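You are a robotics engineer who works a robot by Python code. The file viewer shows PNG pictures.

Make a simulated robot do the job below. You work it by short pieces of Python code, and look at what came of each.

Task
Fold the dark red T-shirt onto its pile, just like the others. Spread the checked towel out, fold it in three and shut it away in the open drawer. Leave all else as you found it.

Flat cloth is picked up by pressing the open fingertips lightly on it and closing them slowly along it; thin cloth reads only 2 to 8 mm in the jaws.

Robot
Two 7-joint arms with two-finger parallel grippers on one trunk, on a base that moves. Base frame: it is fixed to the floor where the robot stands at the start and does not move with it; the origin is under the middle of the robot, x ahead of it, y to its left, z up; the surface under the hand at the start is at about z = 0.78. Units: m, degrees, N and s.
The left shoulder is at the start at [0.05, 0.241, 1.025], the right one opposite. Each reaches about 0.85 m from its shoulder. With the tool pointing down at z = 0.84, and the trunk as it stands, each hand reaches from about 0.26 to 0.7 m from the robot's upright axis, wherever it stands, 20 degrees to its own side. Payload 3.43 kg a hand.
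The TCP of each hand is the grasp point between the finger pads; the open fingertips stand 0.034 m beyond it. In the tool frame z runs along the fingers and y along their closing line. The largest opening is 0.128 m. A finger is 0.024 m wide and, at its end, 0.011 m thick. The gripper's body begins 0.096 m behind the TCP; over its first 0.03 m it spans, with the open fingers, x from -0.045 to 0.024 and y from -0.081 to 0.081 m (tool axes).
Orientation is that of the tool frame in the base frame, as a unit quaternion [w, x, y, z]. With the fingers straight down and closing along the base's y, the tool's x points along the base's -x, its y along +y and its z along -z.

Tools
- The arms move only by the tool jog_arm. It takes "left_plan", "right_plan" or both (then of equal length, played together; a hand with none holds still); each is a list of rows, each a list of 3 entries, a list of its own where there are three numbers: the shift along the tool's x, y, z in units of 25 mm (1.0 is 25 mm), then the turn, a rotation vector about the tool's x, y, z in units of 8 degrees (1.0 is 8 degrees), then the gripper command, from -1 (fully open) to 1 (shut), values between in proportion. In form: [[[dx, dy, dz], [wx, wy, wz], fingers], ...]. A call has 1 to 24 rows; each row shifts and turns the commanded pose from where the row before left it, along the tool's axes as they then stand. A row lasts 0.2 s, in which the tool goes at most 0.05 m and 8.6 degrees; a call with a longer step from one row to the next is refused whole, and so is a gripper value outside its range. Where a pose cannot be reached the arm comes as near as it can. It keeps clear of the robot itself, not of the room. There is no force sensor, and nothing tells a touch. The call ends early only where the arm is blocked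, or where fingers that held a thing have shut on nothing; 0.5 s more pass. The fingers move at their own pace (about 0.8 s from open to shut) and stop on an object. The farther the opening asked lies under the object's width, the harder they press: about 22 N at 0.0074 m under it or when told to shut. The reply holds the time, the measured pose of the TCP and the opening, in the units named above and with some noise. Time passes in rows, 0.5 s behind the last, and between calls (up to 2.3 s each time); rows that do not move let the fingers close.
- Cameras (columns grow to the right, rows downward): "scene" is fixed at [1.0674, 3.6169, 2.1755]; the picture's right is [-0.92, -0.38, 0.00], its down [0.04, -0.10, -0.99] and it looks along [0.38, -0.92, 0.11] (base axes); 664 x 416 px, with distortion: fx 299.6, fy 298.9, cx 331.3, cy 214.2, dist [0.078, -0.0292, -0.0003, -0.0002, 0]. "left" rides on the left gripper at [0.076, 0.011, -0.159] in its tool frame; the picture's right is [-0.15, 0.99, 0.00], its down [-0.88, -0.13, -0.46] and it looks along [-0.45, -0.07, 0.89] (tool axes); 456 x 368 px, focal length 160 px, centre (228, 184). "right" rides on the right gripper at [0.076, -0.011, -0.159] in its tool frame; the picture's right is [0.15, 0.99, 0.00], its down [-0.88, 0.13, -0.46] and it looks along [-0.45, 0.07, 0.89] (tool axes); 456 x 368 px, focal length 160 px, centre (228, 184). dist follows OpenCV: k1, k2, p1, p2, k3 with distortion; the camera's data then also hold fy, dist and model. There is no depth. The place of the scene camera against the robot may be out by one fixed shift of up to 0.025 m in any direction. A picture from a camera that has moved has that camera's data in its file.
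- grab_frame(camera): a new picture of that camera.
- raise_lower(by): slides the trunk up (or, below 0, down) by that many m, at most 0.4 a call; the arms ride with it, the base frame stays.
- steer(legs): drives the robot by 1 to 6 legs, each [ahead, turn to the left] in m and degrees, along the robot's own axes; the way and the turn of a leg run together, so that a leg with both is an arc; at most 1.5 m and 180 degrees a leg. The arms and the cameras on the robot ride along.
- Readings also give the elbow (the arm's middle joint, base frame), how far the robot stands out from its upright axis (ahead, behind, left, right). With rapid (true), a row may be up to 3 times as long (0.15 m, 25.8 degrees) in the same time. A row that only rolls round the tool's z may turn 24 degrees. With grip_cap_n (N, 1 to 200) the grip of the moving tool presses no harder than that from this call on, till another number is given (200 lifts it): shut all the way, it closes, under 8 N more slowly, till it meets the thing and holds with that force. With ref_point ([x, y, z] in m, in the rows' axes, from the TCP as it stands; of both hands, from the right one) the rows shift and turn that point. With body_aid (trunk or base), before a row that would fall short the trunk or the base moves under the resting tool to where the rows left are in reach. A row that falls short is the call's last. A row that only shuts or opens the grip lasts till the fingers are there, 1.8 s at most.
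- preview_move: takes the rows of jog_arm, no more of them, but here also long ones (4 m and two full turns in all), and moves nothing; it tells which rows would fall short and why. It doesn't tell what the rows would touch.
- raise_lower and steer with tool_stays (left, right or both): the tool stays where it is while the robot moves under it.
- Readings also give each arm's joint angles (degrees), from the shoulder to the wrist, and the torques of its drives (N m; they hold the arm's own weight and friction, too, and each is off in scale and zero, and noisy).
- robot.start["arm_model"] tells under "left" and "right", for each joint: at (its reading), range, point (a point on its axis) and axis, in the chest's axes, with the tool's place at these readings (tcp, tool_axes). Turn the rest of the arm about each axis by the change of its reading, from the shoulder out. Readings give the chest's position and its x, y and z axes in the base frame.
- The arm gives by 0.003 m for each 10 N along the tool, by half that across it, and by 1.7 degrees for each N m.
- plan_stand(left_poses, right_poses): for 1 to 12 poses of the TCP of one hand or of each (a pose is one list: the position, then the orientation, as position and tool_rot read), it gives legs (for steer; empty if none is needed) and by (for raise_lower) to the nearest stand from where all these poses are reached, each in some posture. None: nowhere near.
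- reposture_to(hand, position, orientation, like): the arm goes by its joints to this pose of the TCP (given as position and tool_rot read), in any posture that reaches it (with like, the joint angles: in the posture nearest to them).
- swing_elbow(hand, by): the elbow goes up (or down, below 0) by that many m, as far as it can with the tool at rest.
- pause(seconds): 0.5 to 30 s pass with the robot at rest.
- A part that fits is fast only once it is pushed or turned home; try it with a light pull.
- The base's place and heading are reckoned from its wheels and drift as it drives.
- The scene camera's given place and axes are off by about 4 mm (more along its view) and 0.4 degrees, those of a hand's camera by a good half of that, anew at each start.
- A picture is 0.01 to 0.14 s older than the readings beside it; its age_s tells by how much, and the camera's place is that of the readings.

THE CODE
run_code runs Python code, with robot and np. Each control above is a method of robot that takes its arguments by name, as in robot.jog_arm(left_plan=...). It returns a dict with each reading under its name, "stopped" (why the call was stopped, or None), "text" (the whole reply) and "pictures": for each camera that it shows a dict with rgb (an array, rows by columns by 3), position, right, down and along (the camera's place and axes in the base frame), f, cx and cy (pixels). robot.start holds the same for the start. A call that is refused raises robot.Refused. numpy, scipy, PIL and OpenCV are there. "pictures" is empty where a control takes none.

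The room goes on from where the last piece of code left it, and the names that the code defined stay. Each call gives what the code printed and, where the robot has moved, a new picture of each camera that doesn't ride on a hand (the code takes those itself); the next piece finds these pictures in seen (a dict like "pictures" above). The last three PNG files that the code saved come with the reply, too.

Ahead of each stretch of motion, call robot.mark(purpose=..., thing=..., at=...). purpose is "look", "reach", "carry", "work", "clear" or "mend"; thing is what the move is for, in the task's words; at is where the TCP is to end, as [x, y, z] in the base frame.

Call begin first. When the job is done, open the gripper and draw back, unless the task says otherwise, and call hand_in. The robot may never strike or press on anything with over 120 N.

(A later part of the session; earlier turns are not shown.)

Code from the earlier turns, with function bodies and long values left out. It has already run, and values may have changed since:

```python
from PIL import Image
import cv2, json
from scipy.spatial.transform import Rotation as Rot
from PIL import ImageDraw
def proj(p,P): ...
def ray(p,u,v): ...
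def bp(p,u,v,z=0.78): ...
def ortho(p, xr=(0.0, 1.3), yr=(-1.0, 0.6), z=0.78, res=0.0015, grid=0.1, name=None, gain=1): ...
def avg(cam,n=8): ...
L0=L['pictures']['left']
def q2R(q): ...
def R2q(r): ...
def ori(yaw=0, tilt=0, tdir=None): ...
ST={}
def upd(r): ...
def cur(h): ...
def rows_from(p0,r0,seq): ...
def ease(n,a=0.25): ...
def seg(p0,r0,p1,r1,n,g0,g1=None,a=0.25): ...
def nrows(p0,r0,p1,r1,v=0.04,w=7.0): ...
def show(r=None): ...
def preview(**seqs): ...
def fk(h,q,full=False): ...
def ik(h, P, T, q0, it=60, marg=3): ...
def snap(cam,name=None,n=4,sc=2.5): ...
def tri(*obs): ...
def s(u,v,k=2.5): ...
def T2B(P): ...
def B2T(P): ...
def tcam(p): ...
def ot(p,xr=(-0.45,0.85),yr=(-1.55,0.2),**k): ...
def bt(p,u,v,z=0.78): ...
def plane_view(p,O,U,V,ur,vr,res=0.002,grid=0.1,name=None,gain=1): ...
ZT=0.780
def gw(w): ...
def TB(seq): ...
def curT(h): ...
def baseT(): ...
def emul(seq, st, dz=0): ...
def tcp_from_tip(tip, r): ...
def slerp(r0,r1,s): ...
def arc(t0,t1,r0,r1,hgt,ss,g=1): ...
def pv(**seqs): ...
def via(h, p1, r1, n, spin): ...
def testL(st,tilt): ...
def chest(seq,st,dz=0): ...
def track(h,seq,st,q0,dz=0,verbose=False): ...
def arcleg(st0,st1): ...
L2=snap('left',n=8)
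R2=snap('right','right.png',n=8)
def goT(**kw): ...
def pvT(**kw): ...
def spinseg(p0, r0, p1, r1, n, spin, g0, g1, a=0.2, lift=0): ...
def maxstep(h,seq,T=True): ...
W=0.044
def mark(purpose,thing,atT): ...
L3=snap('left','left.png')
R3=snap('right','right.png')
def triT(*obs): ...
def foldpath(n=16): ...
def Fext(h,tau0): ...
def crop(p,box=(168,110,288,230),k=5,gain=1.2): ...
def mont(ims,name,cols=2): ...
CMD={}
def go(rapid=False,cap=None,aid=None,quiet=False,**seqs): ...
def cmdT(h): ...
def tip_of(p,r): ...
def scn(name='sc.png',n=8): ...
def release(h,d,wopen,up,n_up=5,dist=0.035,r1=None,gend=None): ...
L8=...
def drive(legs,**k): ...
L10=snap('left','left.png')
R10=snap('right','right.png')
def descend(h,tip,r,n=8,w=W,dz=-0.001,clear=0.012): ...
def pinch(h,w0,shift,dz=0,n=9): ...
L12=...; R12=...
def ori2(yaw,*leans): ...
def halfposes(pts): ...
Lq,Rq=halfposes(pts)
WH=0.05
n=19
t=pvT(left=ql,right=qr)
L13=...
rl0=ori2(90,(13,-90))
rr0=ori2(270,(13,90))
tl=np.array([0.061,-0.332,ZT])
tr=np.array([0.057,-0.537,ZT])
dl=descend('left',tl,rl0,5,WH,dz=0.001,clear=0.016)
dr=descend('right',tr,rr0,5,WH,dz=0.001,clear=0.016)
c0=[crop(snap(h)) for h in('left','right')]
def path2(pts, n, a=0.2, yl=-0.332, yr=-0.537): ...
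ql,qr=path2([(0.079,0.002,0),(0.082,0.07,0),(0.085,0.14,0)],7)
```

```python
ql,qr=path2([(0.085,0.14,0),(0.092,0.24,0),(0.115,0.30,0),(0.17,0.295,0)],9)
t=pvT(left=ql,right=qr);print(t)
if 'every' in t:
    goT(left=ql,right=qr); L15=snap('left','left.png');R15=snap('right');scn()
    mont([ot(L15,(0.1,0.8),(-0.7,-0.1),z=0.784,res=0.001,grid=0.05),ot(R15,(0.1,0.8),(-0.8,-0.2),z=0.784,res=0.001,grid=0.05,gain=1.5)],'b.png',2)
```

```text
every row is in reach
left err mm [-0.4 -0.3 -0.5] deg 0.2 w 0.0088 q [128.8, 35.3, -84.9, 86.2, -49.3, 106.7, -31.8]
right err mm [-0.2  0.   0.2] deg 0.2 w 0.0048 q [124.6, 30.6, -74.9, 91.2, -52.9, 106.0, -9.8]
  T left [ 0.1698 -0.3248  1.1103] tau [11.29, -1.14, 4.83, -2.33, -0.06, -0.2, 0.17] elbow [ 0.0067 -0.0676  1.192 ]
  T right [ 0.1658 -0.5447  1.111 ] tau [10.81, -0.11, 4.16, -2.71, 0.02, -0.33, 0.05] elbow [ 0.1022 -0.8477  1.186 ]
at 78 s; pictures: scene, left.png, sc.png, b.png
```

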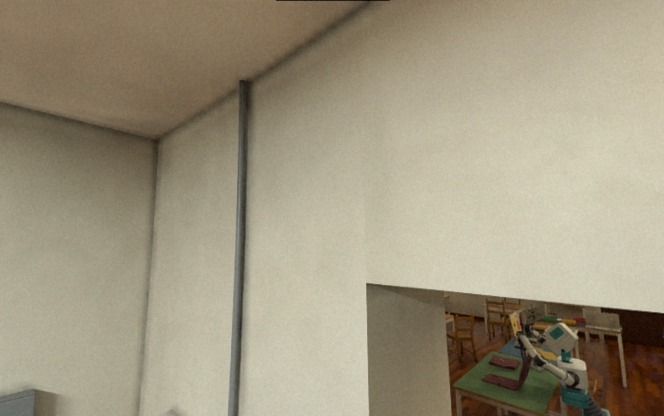

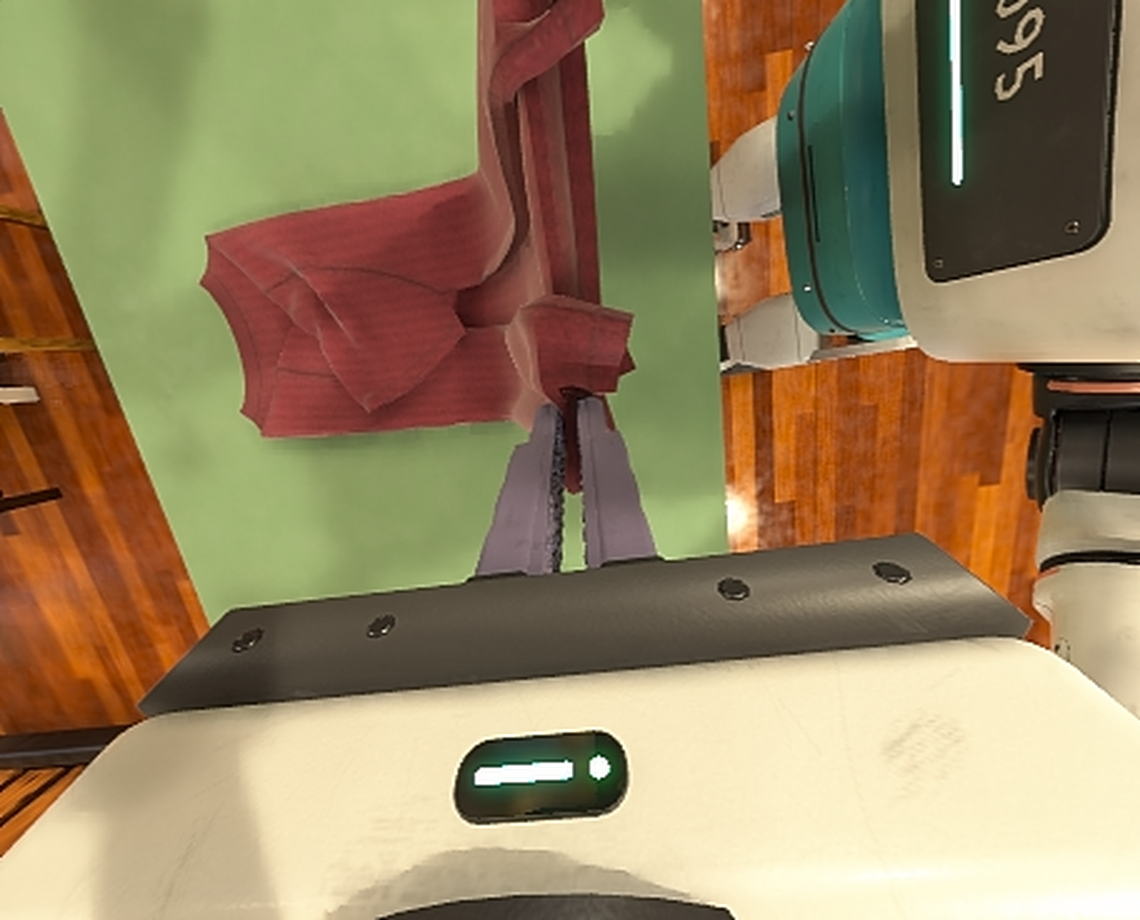

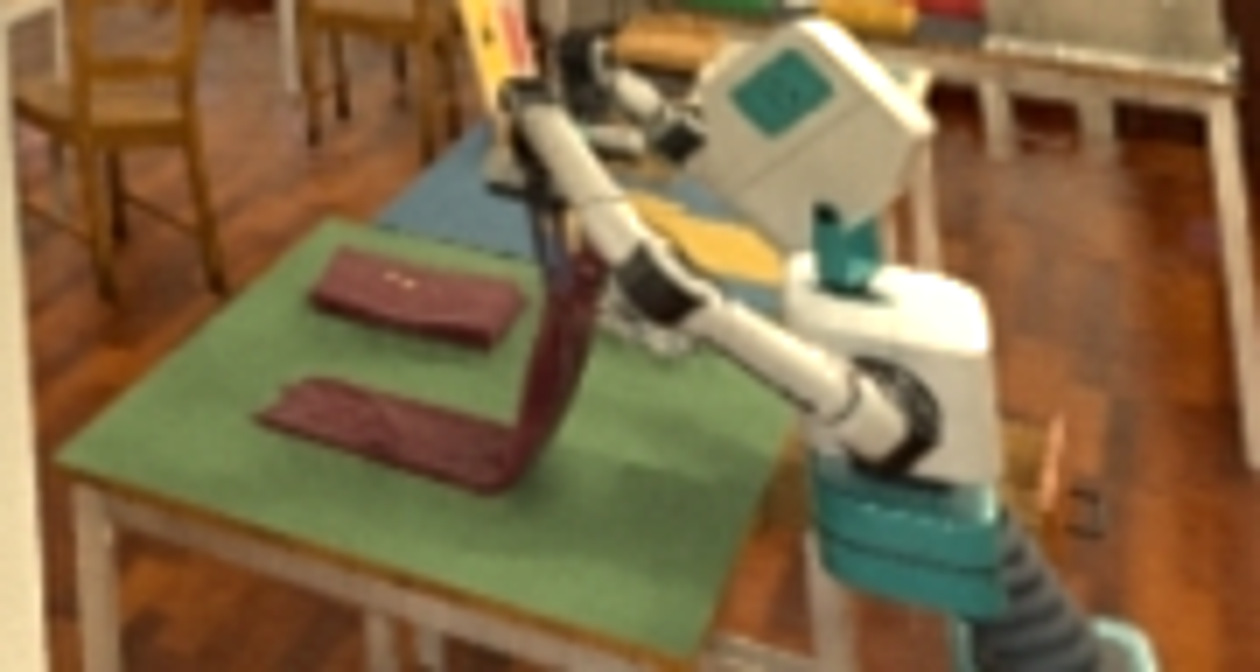

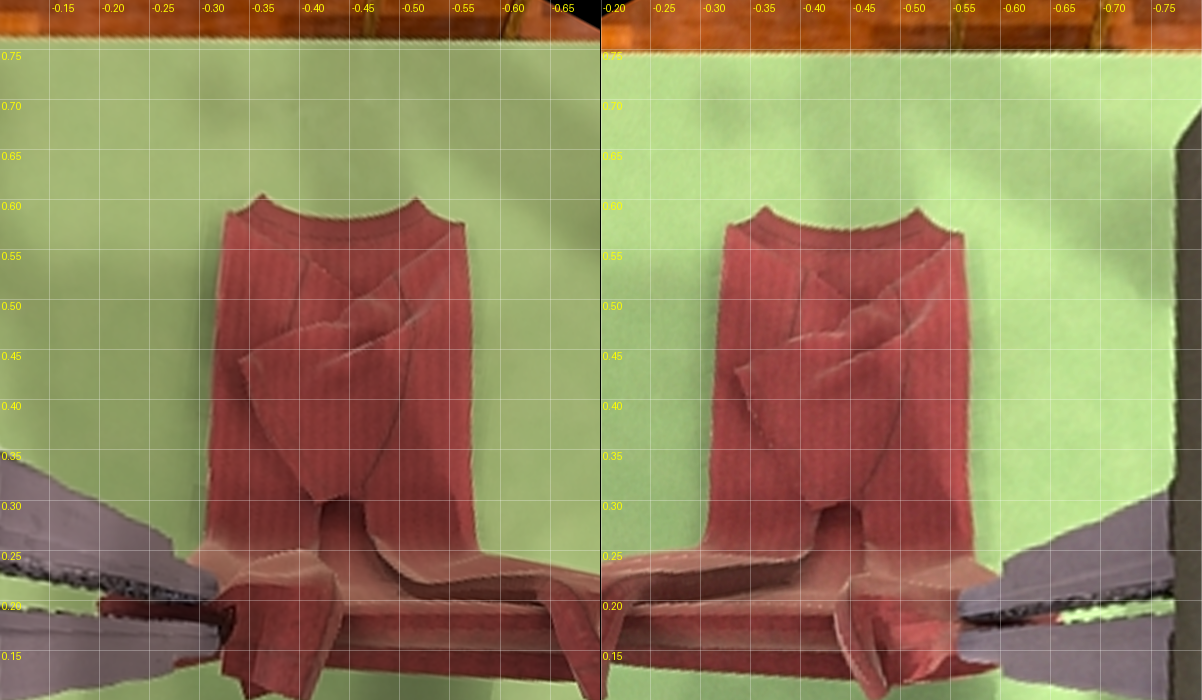

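```python
ql,qr=path2([(0.17,0.295,0),(0.24,0.268,2),(0.33,0.222,7),(0.42,0.148,14),(0.48,0.08,22),(0.517,0.034,28)],17,yl=-0.336,yr=-0.541)
t=pvT(left=ql,right=qr);print(t)
if 'every' in t:
    goT(left=ql,right=qr); L16=snap('left','left.png');R16=snap('right','right.png')
    mont([ot(L16,(0.1,0.7),(-0.7,-0.1),z=0.79,res=0.001,grid=0.05),ot(R16,(0.1,0.7),(-0.8,-0.2),z=0.79,res=0.001,grid=0.05,gain=1.5)],'b.png',2)
```

```text
every row is in reach
left err mm [-0.4 -0.1 -0.3] deg 0.2 w 0.0082 q [94.8, 14.7, -96.6, 46.8, -83.1, 58.6, -67.0]
right err mm [-0.7  1.   0.1] deg 0.3 w 0.0046 q [95.0, 22.8, -94.8, 63.4, -96.1, 61.0, -44.1]
  T left [ 0.5011 -0.3285  0.8453] tau [18.58, 0.47, 4.32, -0.61, -0.32, -0.68, 0.13] elbow [ 0.1155 -0.1609  1.049 ]
  T right [ 0.4965 -0.5479  0.8457] tau [17.35, 0.32, 5.24, -1.16, -0.22, -0.58, -0.04] elbow [ 0.1657 -0.8022  1.05  ]
at 85 s; pictures: scene, left.png, right.png, b.png
```

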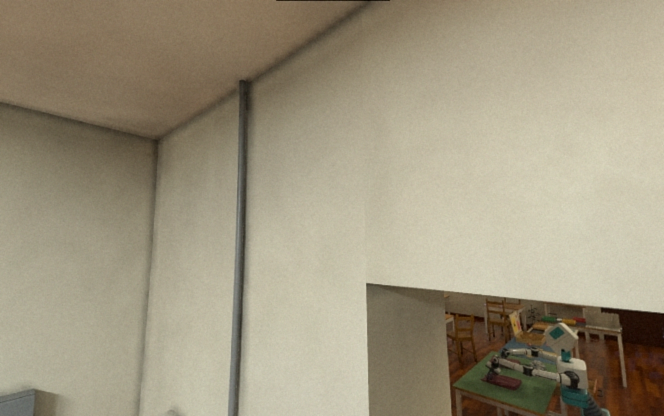

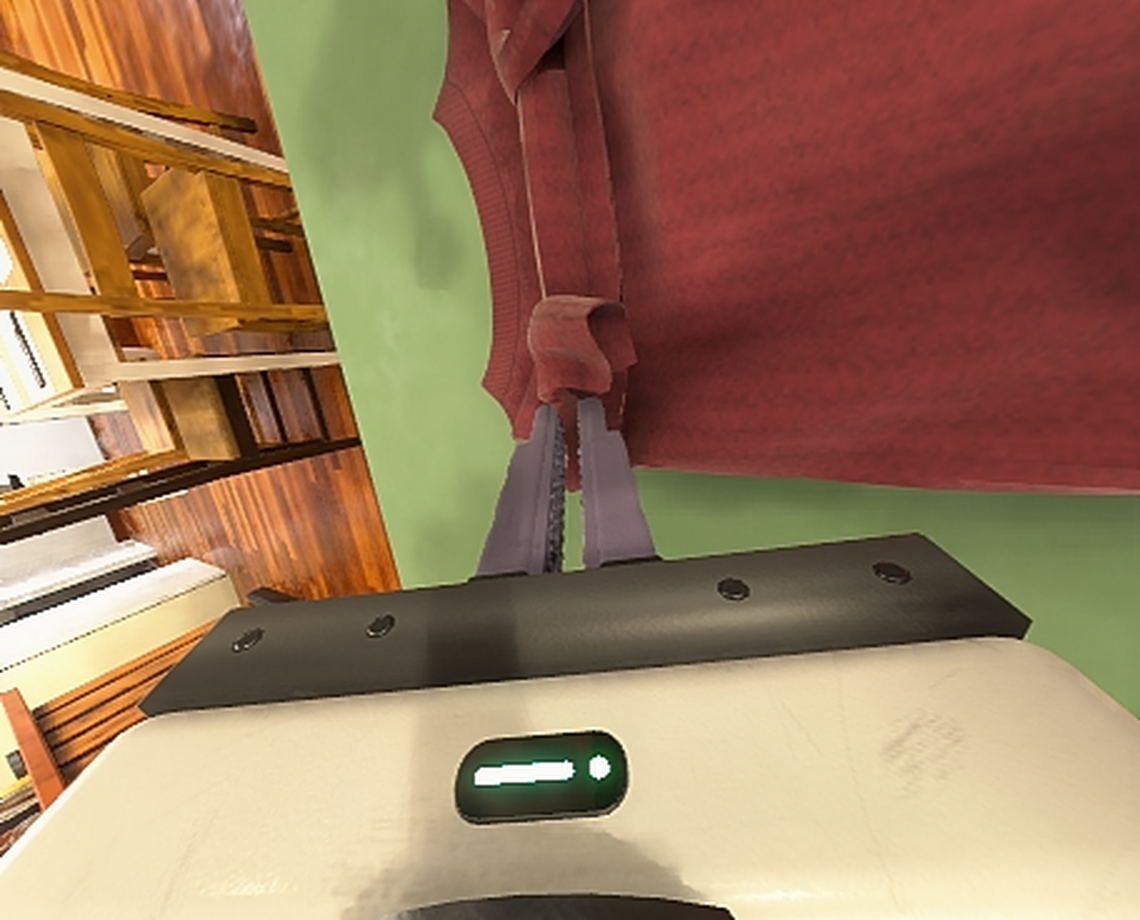

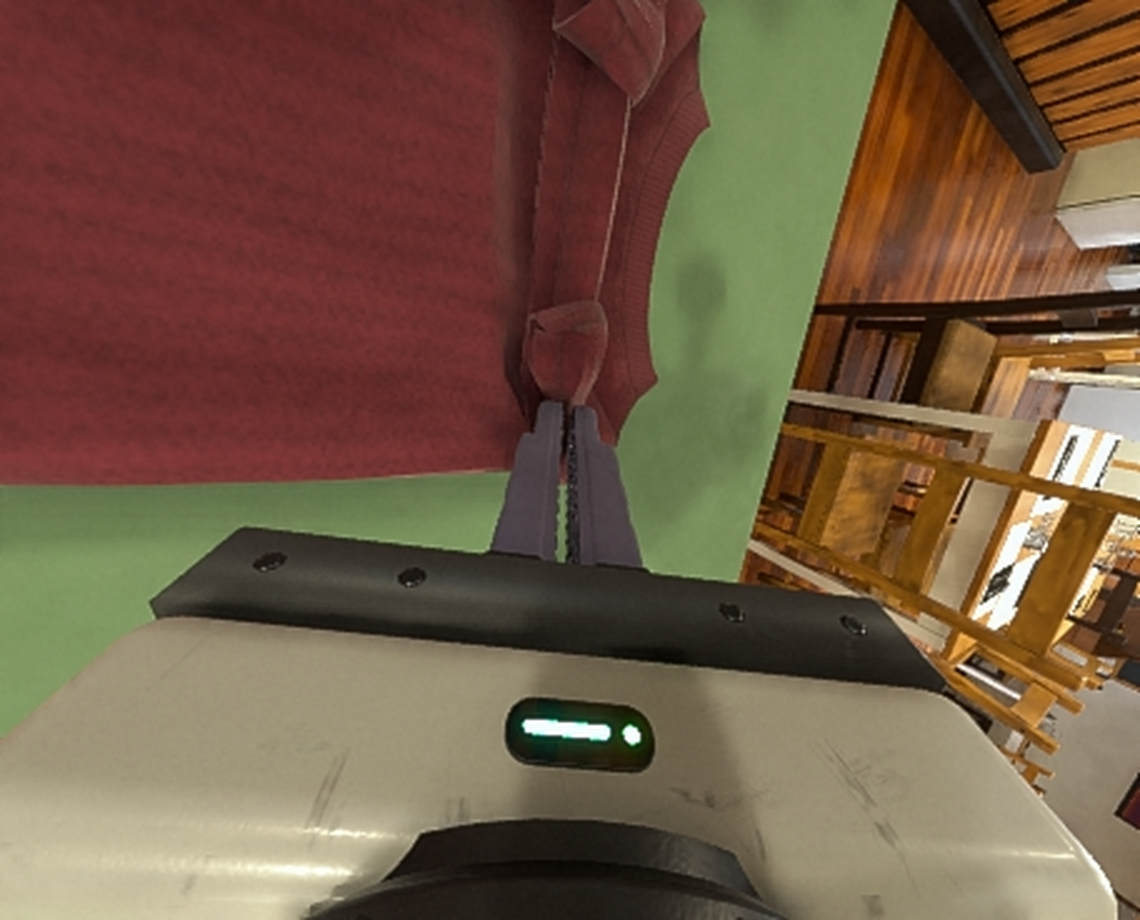

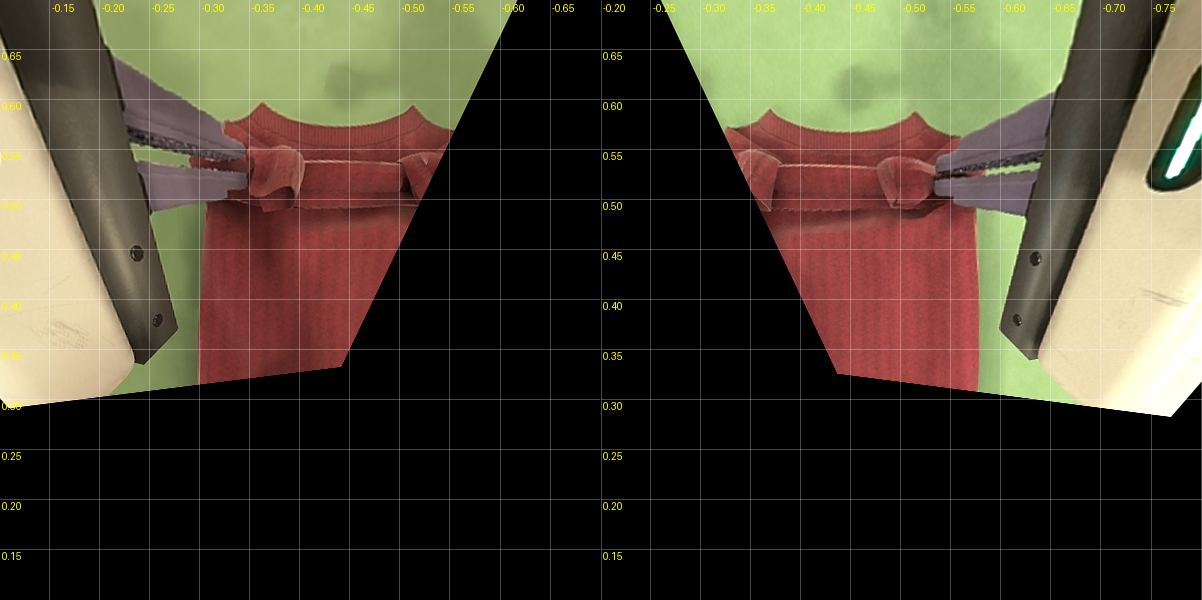

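```python
def both(x,h,fw,w,yl=-0.336,yr=-0.541):
    rl=ori2(90,(13,-90),(fw,0)); rr=ori2(270,(13,90),(fw,0))
    return (tcp_from_tip([x,yl,ZT+h],rl),rl,gw(w)),(tcp_from_tip([x-0.004,yr,ZT+h],rr),rr,gw(w))
K=[(0.518,0.034,28,0.020),(0.522,0.034,29,0.030),(0.532,0.033,31,0.030),(0.548,0.033,35,0.030),(0.564,0.034,38,0.030),(0.580,0.035,41,0.030),(0.592,0.038,44,0.030),(0.598,0.055,45,0.03),(0.59,0.085,43,0.035)]
P=[both(*k) for k in K]
for s_ in ease(9,0.3)[:]:
    P.append(both(0.59-0.22*s_,0.085+0.14*np.sin(s_*np.pi/2),43-40*s_,0.035+0.025*s_,-0.336+0.03*s_,-0.541-0.03*s_))
ql=[a for a,b in P];qr=[b for a,b in P]
print(maxstep('left',ql));t=pvT(left=ql,right=qr);print(t)
if 'every' in t:
    mark('clear','dark red T-shirt',ql[-1][0]); goT(left=ql,right=qr); L17=snap('left','left.png');R17=snap('right','right.png')
    mont([ot(L17,(0.1,0.7),(-0.7,-0.1),z=0.79,res=0.001,grid=0.05),ot(R17,(0.1,0.7),(-0.8,-0.2),z=0.79,res=0.001,grid=0.05,gain=1.5)],'b.png',2)
```

```text
(np.float64(0.041890846934088684), np.float64(5.674362520835557))
every row is in reach
left err mm [-0.3  0.4  0.9] deg 0.3 w 0.0603 q [114.3, 13.8, -88.9, 37.7, -69.2, 105.0, -66.0]
right err mm [-0.3  0.7  0.4] deg 0.2 w 0.0596 q [113.2, 23.1, -83.2, 58.0, -72.0, 103.0, -43.9]
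  T left [ 0.3678 -0.2981  1.0417] tau [16.27, -0.86, 3.2, -0.83, 0.07, -0.09, 0.05] elbow [ 0.0903 -0.1676  1.152 ]
  T right [ 0.3637 -0.5781  1.0412] tau [15.54, 0.02, 4.1, -0.85, 0.28, -0.16, 0.0] elbow [ 0.1418 -0.8063  1.143 ]
at 92 s; pictures: scene, left.png, right.png, b.png
```

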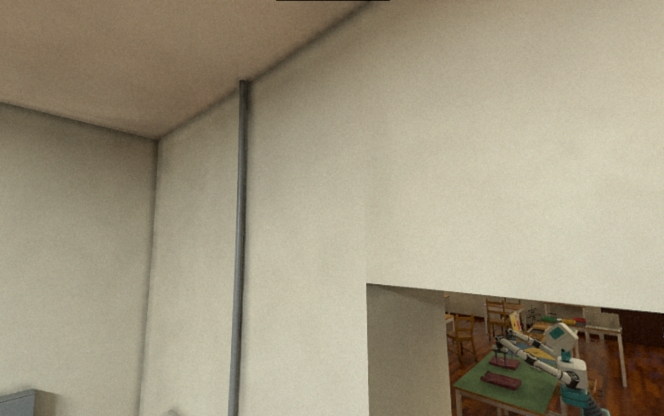

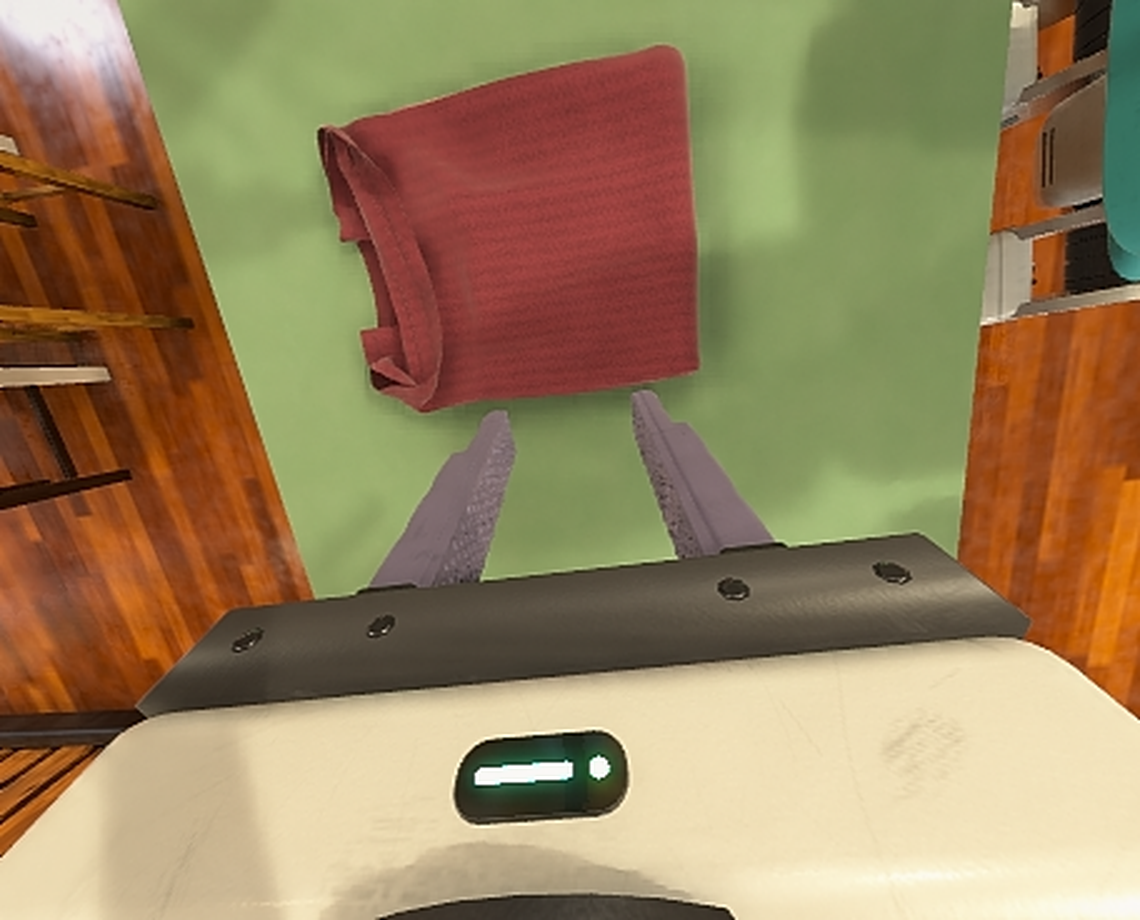

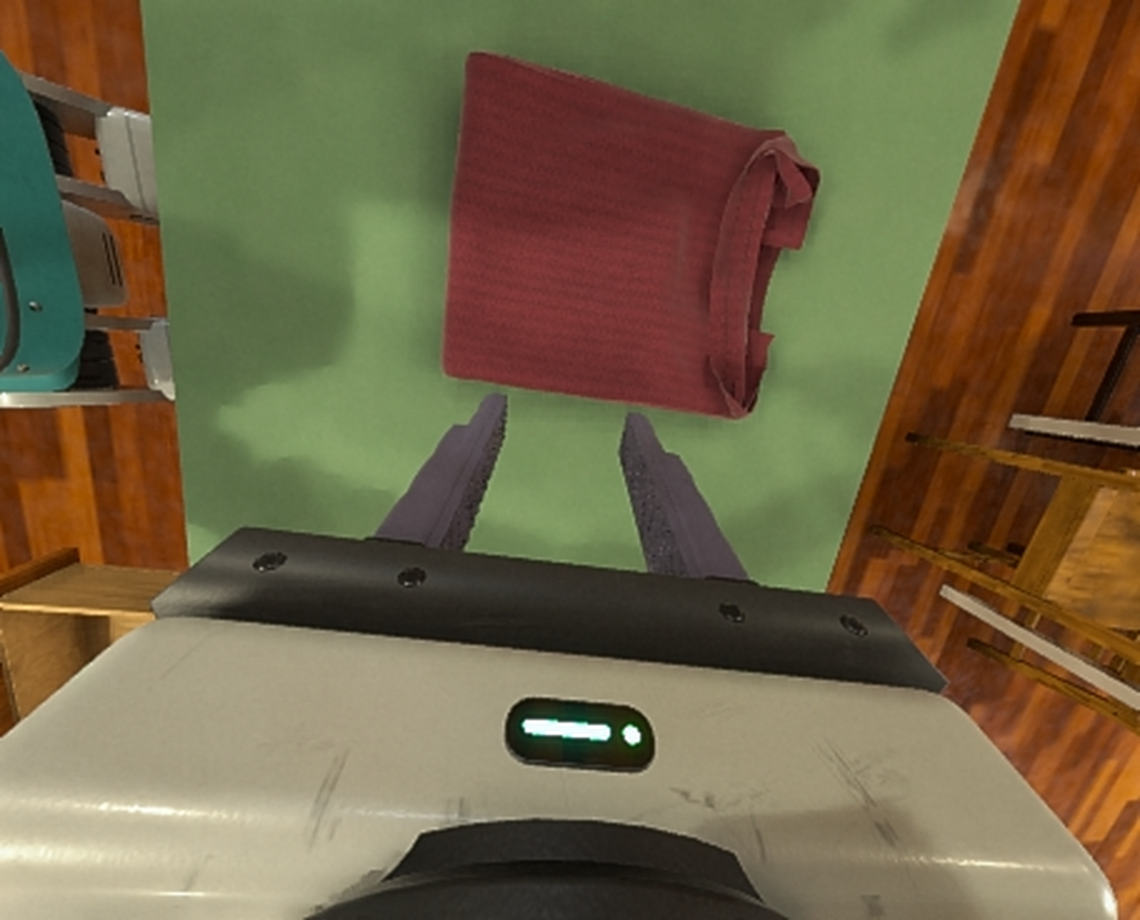

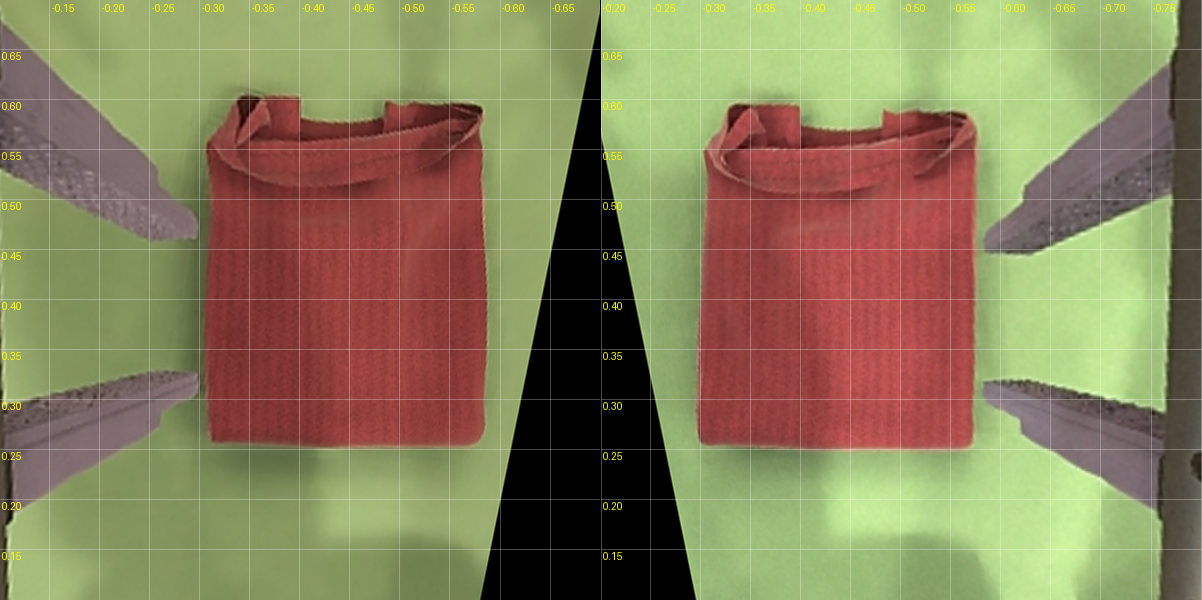

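```python
CMD.clear()
def pickposes(pts,sp=12):
    A=[];B=[]
    for x,z,f in pts:
        rl=ori2(270,(sp,90),(f,180)); rr=ori2(90,(sp,-90),(f,180))
        A.append((np.array([x,-0.54,z])-0.034*rl.as_matrix()[:,2],rl,1)); B.append((np.array([x,-0.345,z])-0.034*rr.as_matrix()[:,2],rr,1))
    return A,B
def placeposes(pts,spl=15,spr=8):
    A=[];B=[]
    for y,z,f in pts:
        rl=ori2(0,(spl,180),(f,90)); rr=ori2(180,(spr,0),(f,90))
        A.append((np.array([0.622,y,z])-0.034*rl.as_matrix()[:,2],rl,1)); B.append((np.array([0.427,y,z])-0.034*rr.as_matrix()[:,2],rr,1))
    return A,B
def pv2(A,B,st,dz=0,n0=6):
    A=emul(A,st,dz);B=emul(B,st,dz)
    A=seg(*cur('left'),A[0][0],A[0][1],n0,1,a=0)+A[1:];B=seg(*cur('right'),B[0][0],B[0][1],n0,1,a=0)+B[1:]
    t=pv(left=A,right=B); return '\n      '.join(l[:150] for l in t.split('\n'))
A,B=pickposes([(0.545,0.9,15),(0.545,0.79,15),(0.65,0.79,15),(0.748,0.79,15),(0.78,0.85,35),(0.82,0.80,52),(0.765,0.79,52),(0.75,0.88,40),(0.68,1.0,25)])
for st in[(1.22,-0.44,180),(1.18,-0.44,180),(1.2,-0.55,170),(1.15,-0.72,150),(1.18,-0.3,200)]: print(st,pv2(A,B,st))
A,B=placeposes([(-0.86,1.17,25),(-0.87,1.12,30),(-0.96,1.07,33),(-1.06,1.0,33),(-1.13,0.92,33),(-1.175,0.845,33),(-1.22,0.85,33)])
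for st in[(0.96,-1.15,180),(0.96,-1.2,185),(0.98,-1.15,200),(0.98,-1.2,200),(0.98,-1.15,215),(1.0,-1.1,225)]: print(st,pv2(A,B,st,0.17))
```

```text
(1.22, -0.44, 180) left hand would fall short: row 11, 12 (row 11: joint 4 at its end (1 is at the shoulder); short by 0.053 m and 13.0 degrees; another posture of the a
      right hand would fall short: row 11, 12 (row 11: joint 4 at its end (1 is at the shoulder); short by 0.052 m and 12.0 degrees; another posture of the 
(1.18, -0.44, 180) left hand would fall short: row 10, 11, 12, 13 (row 10: joint 4 at its end (1 is at the shoulder); short by 0.005 m and 1.0 degrees; another posture o
      right hand would fall short: row 10, 11, 12, 13 (row 10: joint 4 at its end (1 is at the shoulder); short by 0.003 m and 1.0 degrees; another posture 
(1.2, -0.55, 170) left hand would fall short: row 11, 12 (row 11: joint 4 at its end (1 is at the shoulder); short by 0.042 m and 10.0 degrees; another posture of the a
      right hand would fall short: row 11, 12 (row 11: joint 4 at its end (1 is at the shoulder); short by 0.049 m and 12.0 degrees; another posture of the 
(1.15, -0.72, 150) left hand would fall short: row 11 (row 11: the arm would meet the robot's body; short by 0.014 m and 3.0 degrees; another posture of the arm reaches 
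      right hand would fall short: row 4, 5, 6, 7 (row 4: the arm is stretched; short by 0.009 m and 2.0 degrees; another posture of the arm reaches the las
(1.18, -0.3, 200) left hand would fall short: row 6, 11 (row 6: the arm is stretched; short by 0.021 m and 2.0 degrees; another posture of the arm reaches the last pose
      right hand would fall short: row 11, 12, 13 (row 11: joint 4 at its end (1 is at the shoulder); short by 0.062 m and 15.0 degrees; another posture of 
(0.96, -1.15, 180) left hand would fall short: row 6, 7 (row 6: the arm would meet the other arm; short by 0.046 m and 9.0 degrees; another posture of the arm reaches th
      right hand would fall short: row 7, 10, 11, 12 (row 7: the arm would meet the other arm; short by 0.033 m and 3.0 degrees; no clear posture reaches th
(0.96, -1.2, 185) left hand would fall short: row 5, 6, 7, 8 (row 5: the arm would meet the robot's body; short by 0.034 m and 6.0 degrees; another posture of the arm r
      right hand would fall short: row 11, 12 (row 11: the arm would meet the robot's body; short by 0.053 m and 0.0 degrees; no clear posture reaches the l
(0.98, -1.15, 200) left hand would fall short: row 5, 6, 7, 8 (row 5: the arm would meet the robot's body; short by 0.055 m and 7.0 degrees; another posture of the arm r
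      right hand would fall short: row 12 (row 12: the arm is stretched; short by 0.042 m and 0.0 degrees; no clear posture reaches the last pose from here;
(0.98, -1.2, 200) left hand would fall short: row 5, 6, 7, 8 (row 5: the arm would meet the robot's body; short by 0.107 m and 13.0 degrees; another posture of the arm 
(0.98, -1.15, 215) left hand would fall short: row 5, 6, 7, 8, 9 (row 5: the arm would meet the robot's body; short by 0.117 m and 10.0 degrees; another posture of the a
      right hand would fall short: row 5, 6, 7, 8 (row 5: joint 3, 6 at its end (1 is at the shoulder); short by 0.052 m and 7.0 degrees; another posture of
(1.0, -1.1, 225) left hand would fall short: row 5, 6, 7, 8, 9 (row 5: the arm would meet the robot's body; short by 0.119 m and 9.0 degrees; another posture of the ar
      right hand would fall short: row 4, 5, 6, 7, 8 (row 4: joint 3, 6 at its end (1 is at the shoulder); short by 0.005 m and 0.0 degrees; another posture
at 92 s; pictures: scene
```

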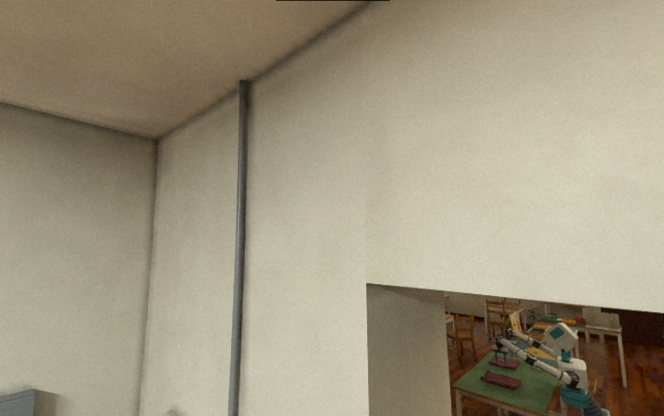

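```python
def pick_r(h,f,sp=None):
    sp={'left':15,'right':25}[h] if sp is None else sp
    return ori2(270,(sp,90),(f,180))
def at_tip(t,r): return np.array(t,float)-0.034*r.as_matrix()[:,2]
def pickposes(pts,spl=15,spr=25):
    A=[];B=[]
    for x,z,f in pts:
        rl=pick_r('left',f,spl); rr=pick_r('right',f,spr)
        A.append((at_tip([x,-0.345,z],rl),rl,1)); B.append((at_tip([x,-0.54,z],rr),rr,1))
    return A,B
def placeposes(pts,spl=15,spr=25):
    A=[];B=[]
    for y,z,f in pts:
        rl=ori2(0,(spl,180),(f,90)); rr=ori2(0,(spr,180),(f,90))
        A.append((at_tip([0.427,y,z],rl),rl,1)); B.append((at_tip([0.622,y,z],rr),rr,1))
    return A,B
def pv2(A,B,st,dz=0,n0=8,spl=None,spr=None):
    A=emul(A,st,dz);B=emul(B,st,dz)
    def to(h,P):
        p0,r0=cur(h); y0=np.degrees(np.arctan2(*(-r0.as_matrix()[[1,0],0])))-ST['robot x, y, heading'][2]; y1=np.degrees(np.arctan2(*(-P[1].as_matrix()[[1,0],0])))-ST['robot x, y, heading'][2]
        c=110 if h=='left' else -110
        y0=(y0-c+180)%360-180; y1=(y1-c+180)%360-180
        return spinseg(p0,r0,P[0],P[1],n0,y1-y0,1,1,a=0)
    t=pv(left=to('left',A[0])+A[1:],right=to('right',B[0])+B[1:]); return '\n      '.join(l[:150] for l in t.split('\n'))
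A,B=pickposes([(0.80,0.90,35),(0.83,0.79,50),(0.765,0.79,50),(0.75,0.88,40),(0.70,1.0,25),(0.70,1.18,10)])
for st in[(1.08,-0.85,90),(1.08,-0.92,90),(1.12,-0.88,100),(1.05,-0.9,100),(1.15,-0.85,110)]:
    for dz in(0,0.15): print(st,dz,pv2(A,B,st,dz))
A,B=placeposes([(-0.86,1.18,40),(-0.87,1.12,42),(-0.96,1.07,42),(-1.06,1.0,42),(-1.13,0.92,42),(-1.175,0.845,42),(-1.22,0.85,42)])
for st in[(1.0,-1.5,120),(1.0,-1.45,130),(0.98,-1.5,135),(1.0,-1.55,120),(0.98,-1.4,145)]:
    for dz in(0.1,0.18): print(st,dz,pv2(A,B,st,dz))
```

```text
(1.08, -0.85, 90) 0 right hand would fall short: row 8, 11, 12, 13 (row 8: the arm would meet the robot's body; short by 0.017 m and 3.0 degrees; no clear posture reaches
(1.08, -0.85, 90) 0.15 right hand would fall short: row 8, 9, 10, 11, 12, 13 (row 8: the arm would meet the robot's body; short by 0.014 m and 3.0 degrees; no clear posture 
(1.08, -0.92, 90) 0 left hand would fall short: row 13 (row 13: joint 6 at its end (1 is at the shoulder); short by 0.013 m and 1.0 degrees; the last pose is in reach wit
      right hand would fall short: row 11, 12, 13 (row 11: the arm would meet the robot's body; short by 0.024 m and 2.0 degrees; no clear posture reaches t
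(1.08, -0.92, 90) 0.15 right hand would fall short: row 9, 10, 11, 12, 13 (row 9: joint 5 at its end (1 is at the shoulder); short by 0.027 m and 3.0 degrees; no clear postu
(1.12, -0.88, 100) 0 left hand would fall short: row 7, 13 (row 7: the arm would meet the other arm; short by 0.013 m and 9.0 degrees; the last pose is in reach with the t
      right hand would fall short: row 7, 11, 12, 13 (row 7: the arm would meet the other arm; short by 0.047 m and 12.0 degrees; no clear posture reaches t
(1.12, -0.88, 100) 0.15 left hand would fall short: row 7 (row 7: the arm would meet the other arm; short by 0.028 m and 10.0 degrees; another posture of the arm reaches the 
      right hand would fall short: row 7, 9, 10, 11, 12, 13 (row 7: the arm would meet the other arm; short by 0.053 m and 12.0 degrees; no clear posture re
(1.05, -0.9, 100) 0 left hand would fall short: row 13 (row 13: the arm is stretched; short by 0.033 m and 3.0 degrees; the last pose is in reach with the trunk moved by 
      right hand would fall short: row 12, 13 (row 12: the arm would meet the robot's body; short by 0.051 m and 6.0 degrees; no clear posture reaches the l
(1.05, -0.9, 100) 0.15 left hand would fall short: row 7 (row 7: the arm would meet the other arm; short by 0.027 m and 10.0 degrees; another posture of the arm reaches the 
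      right hand would fall short: row 7, 12, 13 (row 7: the arm would meet the other arm; short by 0.047 m and 12.0 degrees; no clear posture reaches the l
(1.15, -0.85, 110) 0 left hand would fall short: row 7, 13 (row 7: the arm would meet the other arm; short by 0.016 m and 11.0 degrees; the last pose is in reach with the 
      right hand would fall short: row 7, 12, 13 (row 7: the arm would meet the other arm; short by 0.043 m and 12.0 degrees; no clear posture reaches the l
(1.15, -0.85, 110) 0.15 left hand would fall short: row 6, 7 (row 6: the arm would meet the other arm; short by 0.003 m and 1.0 degrees; another posture of the arm reaches th
      right hand would fall short: row 7, 9, 10, 11, 12, 13 (row 7: the arm would meet the other arm; short by 0.05 m and 12.0 degrees; no clear posture rea
(1.0, -1.5, 120) 0.1 left hand would fall short: row 1, 2, 3, 4, 5, 6, 7, 8, 9 (row 1: the arm is stretched; short by 0.011 m and 6.0 degrees; another posture of the arm r
      right hand would fall short: row 14 (row 14: the arm would meet the robot's body; short by 0.023 m and 0.0 degrees; no clear posture reaches the last 
(1.0, -1.5, 120) 0.18 left hand would fall short: row 1, 2, 3, 4, 5, 6, 7, 8, 9 (row 1: joint 4 at its end (1 is at the shoulder); short by 0.008 m and 5.0 degrees; another
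      right hand would fall short: row 14 (row 14: the arm would meet the robot's body; short by 0.034 m and 0.0 degrees; no clear posture reaches the last 
(1.0, -1.45, 130) 0.1 left hand would fall short: row 1, 2, 3, 4, 5, 6, 7, 8, 9 (row 1: the arm is stretched; short by 0.01 m and 6.0 degrees; another posture of the arm re
      right hand would fall short: row 14 (row 14: the arm would meet the robot's body; short by 0.011 m and 0.0 degrees; no clear posture reaches the last 
(1.0, -1.45, 130) 0.18 left hand would fall short: row 1, 2, 3, 4, 5, 6, 7, 8, 9 (row 1: joint 4 at its end (1 is at the shoulder); short by 0.007 m and 4.0 degrees; another
      right hand would fall short: row 14 (row 14: the arm would meet the robot's body; short by 0.023 m and 0.0 degrees; no clear posture reaches the last 
(0.98, -1.5, 135) 0.1 left hand would fall short: row 1, 2, 3, 4, 5, 6, 7, 8, 9, 10 (row 1: the arm is stretched; short by 0.015 m and 7.0 degrees; another posture of the a
(0.98, -1.5, 135) 0.18 left hand would fall short: row 1, 2, 3, 4, 5, 6, 7, 8, 9, 10 (row 1: the arm is stretched; short by 0.013 m and 6.0 degrees; another posture of the a
(1.0, -1.55, 120) 0.1 left hand would fall short: row 1, 2, 3, 4, 5, 6, 7, 8, 9, 10 (row 1: joint 4 at its end (1 is at the shoulder); short by 0.016 m and 9.0 degrees; ano
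      right hand would fall short: row 7, 8, 14 (row 7: the arm is stretched; short by 0.009 m and 1.0 degrees; the last pose is in reach with the trunk mov
(1.0, -1.55, 120) 0.18 left hand would fall short: row 1, 2, 3, 4, 5, 6, 7, 8, 9, 10 (row 1: joint 4 at its end (1 is at the shoulder); short by 0.013 m and 7.0 degrees; ano
(0.98, -1.4, 145) 0.1 left hand would fall short: row 1, 2, 3, 4, 5, 6, 7, 8, 9 (row 1: joint 4 at its end (1 is at the shoulder); short by 0.011 m and 5.0 degrees; another
(0.98, -1.4, 145) 0.18 left hand would fall short: row 1, 2, 3, 4, 5, 6, 7, 8, 9 (row 1: the arm is stretched; short by 0.006 m and 3.0 degrees; another posture of the arm r
at 92 s; pictures: scene
```

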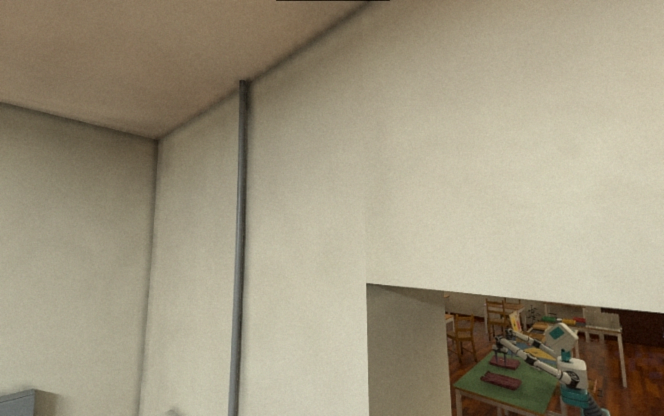

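```python
import re,time
def yaw_r(r): return np.degrees(np.arctan2(*(-r.as_matrix()[[1,0],0])))-ST['robot x, y, heading'][2]
def trans(h,P,n0=8):
    p0,r0=cur(h); c=110 if h=='left' else -110
    y0=(yaw_r(r0)-c+180)%360-180+c; y1=(yaw_r(P[1])-c+180)%360-180+c
    x,y,a=ST['robot x, y, heading']; Rb=Rot.from_euler('z',a,degrees=True)
    pm=Rb.apply([0.45,0.2 if h=='left' else -0.2,0.98])+[x,y,0]; ym=y0+(y1-y0)*0.8; rm=Rb*ori(ym)
    return spinseg(p0,r0,pm,rm,n0//2,ym-y0,1,1,a=0)+spinseg(pm,rm,P[0],P[1],n0-n0//2,y1-ym,1,1,a=0)
def pv3(A,B,st,dz=0,n0=8):
    A=emul(A,st,dz);B=emul(B,st,dz)
    t=pv(left=trans('left',A[0],n0)+A[1:],right=trans('right',B[0],n0)+B[1:]); bad=0
    if t.startswith('REF'): return 99,t
    for l in t.split('\n'):
        m=re.search(r'fall short: row ([\d, ]+)',l)
        if m: bad+=sum(1 if int(k)>=n0 else 0.2 for k in m.group(1).replace(',',' ').split())
    return bad,'\n      '.join(l[:140] for l in t.split('\n'))
def place_set(f0,f1,spl,spr):
    f=lambda s_:f0+(f1-f0)*s_
    return placeposes([(-0.86,1.17,f(0)),(-0.87,1.12,f(0)),(-0.96,1.07,f(.25)),(-1.06,1.0,f(.55)),(-1.13,0.92,f(.8)),(-1.175,0.845,f(1)),(-1.205,0.85,f(1))],spl,spr)
t0=time.time();res=[]
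for st in[(0.98,-1.42,135),(0.98,-1.38,145),(0.97,-1.33,150),(0.97,-1.28,160),(1.0,-1.45,125),(1.02,-1.38,140)]:
    for (f0,f1,spl,spr) in[(50,28,15,15),(55,30,25,20),(45,25,20,10)]:
        b,t=pv3(*place_set(f0,f1,spl,spr),st,0.15); res.append((b,st,(f0,f1,spl,spr),t))
print(time.time()-t0)
for r_ in sorted(res,key=lambda x:x[0]): print(r_[:3],r_[3] if r_[0]>0 else '')
```

```text
4.091065168380737
(0, (0.98, -1.42, 135), (50, 28, 15, 15)) 
(0, (0.98, -1.42, 135), (55, 30, 25, 20)) 
(0, (0.98, -1.42, 135), (45, 25, 20, 10)) 
(0, (0.98, -1.38, 145), (50, 28, 15, 15)) 
(0, (0.98, -1.38, 145), (55, 30, 25, 20)) 
(0, (0.98, -1.38, 145), (45, 25, 20, 10)) 
(0, (0.97, -1.33, 150), (50, 28, 15, 15)) 
(0, (0.97, -1.33, 150), (55, 30, 25, 20)) 
(0, (0.97, -1.33, 150), (45, 25, 20, 10)) 
(0, (0.97, -1.28, 160), (45, 25, 20, 10)) 
(0, (1.02, -1.38, 140), (55, 30, 25, 20)) 
(1, (0.97, -1.28, 160), (50, 28, 15, 15)) right hand would fall short: row 14 (row 14: the arm would meet the robot's body; short by 0.01 m and 0.0 degrees; another posture of the ar
(1, (0.97, -1.28, 160), (55, 30, 25, 20)) right hand would fall short: row 14 (row 14: the arm would meet the robot's body; short by 0.01 m and 0.0 degrees; another posture of the ar
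(1, (1.0, -1.45, 125), (50, 28, 15, 15)) right hand would fall short: row 14 (row 14: the arm would meet the robot's body; short by 0.029 m and 0.0 degrees; no clear posture reaches
(1, (1.0, -1.45, 125), (55, 30, 25, 20)) right hand would fall short: row 14 (row 14: the arm would meet the robot's body; short by 0.01 m and 0.0 degrees; no clear posture reaches 
(1, (1.02, -1.38, 140), (50, 28, 15, 15)) right hand would fall short: row 14 (row 14: the arm would meet the robot's body; short by 0.019 m and 0.0 degrees; no clear posture reaches
(1, (1.02, -1.38, 140), (45, 25, 20, 10)) right hand would fall short: row 14 (row 14: the arm would meet the robot's body; short by 0.01 m and 0.0 degrees; no clear posture reaches 
(2, (1.0, -1.45, 125), (45, 25, 20, 10)) right hand would fall short: row 13, 14 (row 13: the arm would meet the robot's body; short by 0.032 m and 1.0 degrees; no clear posture rea
at 92 s; pictures: scene
```

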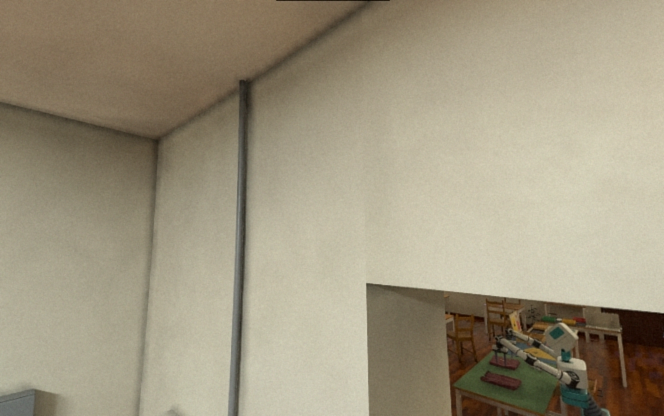

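```python
def pick_set(f,spl,spr):
    return pickposes([(0.84,0.86,f),(0.835,0.785,f),(0.765,0.79,f),(0.77,0.88,f),(0.775,1.0,f-5)],spl,spr)
res=[]
for st in[(1.04,-0.88,90),(1.04,-0.94,90),(1.08,-0.92,90),(1.08,-0.9,100),(1.12,-0.88,100),(1.15,-0.87,110),(1.2,-0.8,120),(1.1,-0.88,110)]:
    for dz in(0,0.1):
        for (f,spl,spr) in[(50,18,15),(55,20,20)]:
            b,t=pv3(*pick_set(f,spl,spr),st,dz); res.append((b,st,dz,(f,spl,spr),t))
for r_ in sorted(res,key=lambda x:x[0]): print(r_[:4],r_[4] if 0<r_[0]<3 else '')
```

```text
(0, (1.04, -0.88, 90), 0, (50, 18, 15)) 
(0, (1.04, -0.88, 90), 0, (55, 20, 20)) 
(0, (1.04, -0.88, 90), 0.1, (50, 18, 15)) 
(0, (1.04, -0.94, 90), 0, (55, 20, 20)) 
(0, (1.04, -0.94, 90), 0.1, (50, 18, 15)) 
(0, (1.04, -0.94, 90), 0.1, (55, 20, 20)) 
(0, (1.08, -0.92, 90), 0, (55, 20, 20)) 
(0, (1.08, -0.92, 90), 0.1, (50, 18, 15)) 
(0, (1.08, -0.92, 90), 0.1, (55, 20, 20)) 
(0, (1.08, -0.9, 100), 0, (55, 20, 20)) 
(0, (1.12, -0.88, 100), 0, (55, 20, 20)) 
(1, (1.04, -0.94, 90), 0, (50, 18, 15)) right hand would fall short: row 12 (row 12: the arm would meet the other arm; short by 0.024 m and 1.0 degrees; another posture of the arm 
(1, (1.08, -0.92, 90), 0, (50, 18, 15)) right hand would fall short: row 12 (row 12: the arm would meet the other arm; short by 0.005 m and 0.0 degrees; the last pose is in reach w
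(1, (1.08, -0.9, 100), 0.1, (50, 18, 15)) left hand would fall short: row 8 (row 8: the arm would meet the other arm; short by 0.047 m and 10.0 degrees; another posture of the arm re
(2, (1.08, -0.9, 100), 0, (50, 18, 15)) left hand would fall short: row 8 (row 8: the arm would meet the other arm; short by 0.035 m and 11.0 degrees; another posture of the arm re
      right hand would fall short: row 12 (row 12: the arm would meet the other arm; short by 0.074 m and 3.0 degrees; another posture of the arm 
(2, (1.12, -0.88, 100), 0.1, (50, 18, 15)) left hand would fall short: row 8 (row 8: the arm would meet the other arm; short by 0.043 m and 10.0 degrees; another posture of the arm re
      right hand would fall short: row 8 (row 8: the arm would meet the other arm; short by 0.064 m and 8.0 degrees; another posture of the arm re
(2, (1.12, -0.88, 100), 0.1, (55, 20, 20)) right hand would fall short: row 9, 10 (row 9: joint 5 at its end (1 is at the shoulder); short by 0.073 m and 0.0 degrees; another posture 
(2, (1.15, -0.87, 110), 0, (55, 20, 20)) left hand would fall short: row 8 (row 8: the arm would meet the other arm; short by 0.042 m and 13.0 degrees; another posture of the arm re
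      right hand would fall short: row 12 (row 12: the arm would meet the other arm; short by 0.053 m and 3.0 degrees; another posture of the arm 
(2, (1.15, -0.87, 110), 0.1, (50, 18, 15)) left hand would fall short: row 8 (row 8: the arm would meet the other arm; short by 0.055 m and 11.0 degrees; another posture of the arm re
      right hand would fall short: row 12 (row 12: the arm would meet the other arm; short by 0.033 m and 1.0 degrees; another posture of the arm 
(2.2, (1.2, -0.8, 120), 0, (50, 18, 15)) left hand would fall short: row 7, 8 (row 7: the arm would meet the other arm; short by 0.018 m and 5.0 degrees; another posture of the arm 
      right hand would fall short: row 12 (row 12: the arm would meet the other arm; short by 0.117 m and 4.0 degrees; another posture of the arm 
(2.2, (1.2, -0.8, 120), 0, (55, 20, 20)) left hand would fall short: row 7, 8 (row 7: the arm would meet the other arm; short by 0.02 m and 6.0 degrees; another posture of the arm r
      right hand would fall short: row 12 (row 12: the arm would meet the other arm; short by 0.034 m and 1.0 degrees; another posture of the arm 
(2.4, (1.2, -0.8, 120), 0.1, (50, 18, 15)) left hand would fall short: row 7, 8 (row 7: the arm would meet the other arm; short by 0.023 m and 5.0 degrees; another posture of the arm 
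      right hand would fall short: row 7, 12 (row 7: the arm would meet the other arm; short by 0.025 m and 3.0 degrees; another posture of the ar
(3, (1.04, -0.88, 90), 0.1, (55, 20, 20)) 
(3, (1.08, -0.9, 100), 0.1, (55, 20, 20)) 
(3, (1.15, -0.87, 110), 0, (50, 18, 15)) 
(3, (1.1, -0.88, 110), 0, (50, 18, 15)) 
(3.4000000000000004, (1.2, -0.8, 120), 0.1, (55, 20, 20)) 
(3.4000000000000004, (1.1, -0.88, 110), 0, (55, 20, 20)) 
(4, (1.12, -0.88, 100), 0, (50, 18, 15)) 
(4, (1.15, -0.87, 110), 0.1, (55, 20, 20)) 
(4, (1.1, -0.88, 110), 0.1, (50, 18, 15)) 
(5.4, (1.1, -0.88, 110), 0.1, (55, 20, 20))
at 92 s; pictures: scene
```

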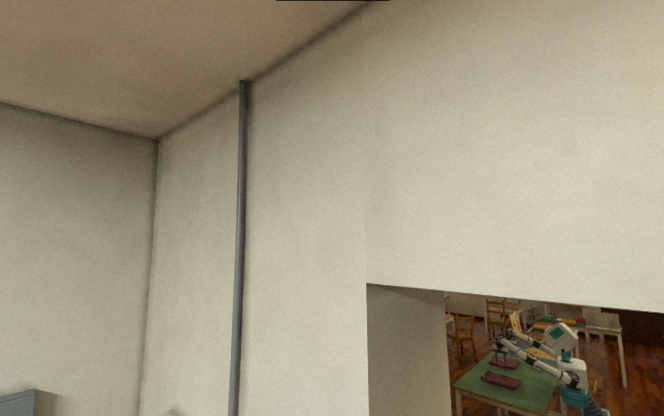

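```python
print(ST['stands out'],baseT())
def floor_mosaic(ps,xr,yr,res=0.005,name='a.png',z=0.0):
    out=None
    for p in ps:
        q=dict(p); m=np.zeros(p['rgb'].shape[:2],np.uint8)
        if p['rgb'].shape[1]==456:
            cv2.fillPoly(m,[np.array([[0,0],[455,0],[455,240],[370,205],[300,150],[150,150],[80,205],[0,260]])],255)
        rgb=p['rgb'].astype(int); green=(rgb[...,1]>rgb[...,0]+5); m[green]=0
        q['rgb']=np.dstack([m]*3); mm=np.array(ot(q,xr,yr,z=z,res=res,grid=0))[...,0]>200
        o=np.array(ot(p,xr,yr,z=z,res=res,grid=0))
        if out is None: out=np.zeros_like(o)
        out[mm]=o[mm]
    im=Image.fromarray(out);d=ImageDraw.Draw(im,'RGBA')
    for x in np.arange(np.ceil(xr[0]/.5)*.5,xr[1],.5): r=(xr[1]-x)/res; d.line([(0,r),(im.width,r)],fill=(255,255,255,90)); d.text((2,r),'%.1f'%x,fill='yellow')
    for y in np.arange(np.ceil(yr[0]/.5)*.5,yr[1],.5): c=(yr[1]-y)/res; d.line([(c,0),(c,im.height)],fill=(255,255,255,90)); d.text((c+2,2),'%.1f'%y,fill='yellow')
    d.rectangle([(yr[1]-0)/res,(xr[1]-0.757)/res,(yr[1]+1.43)/res,(xr[1]-0)/res],outline='lime')
    im.save(name)
floor_mosaic([L3,L8,R12,L12,L13,L15,L0,L2,L10,R2,R3,R17,L17],(-2.0,2.6),(-3,2.2))
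print(bt(R10,*s(1000,762),z=0),bt(R10,*s(1139,778),z=0),bt(L8,*s(1139,678),z=0))
```

```text
[0.66, 0.28, 0.36, 0.41] (np.float64(-0.20776204373710477), np.float64(-0.49274717978105304), 5.35)
[-1.7611 -3.0537  0.    ] [-1.7873 -3.8369  0.    ] [-1.8002 -2.5768  0.    ]
at 92 s; pictures: a.png
```

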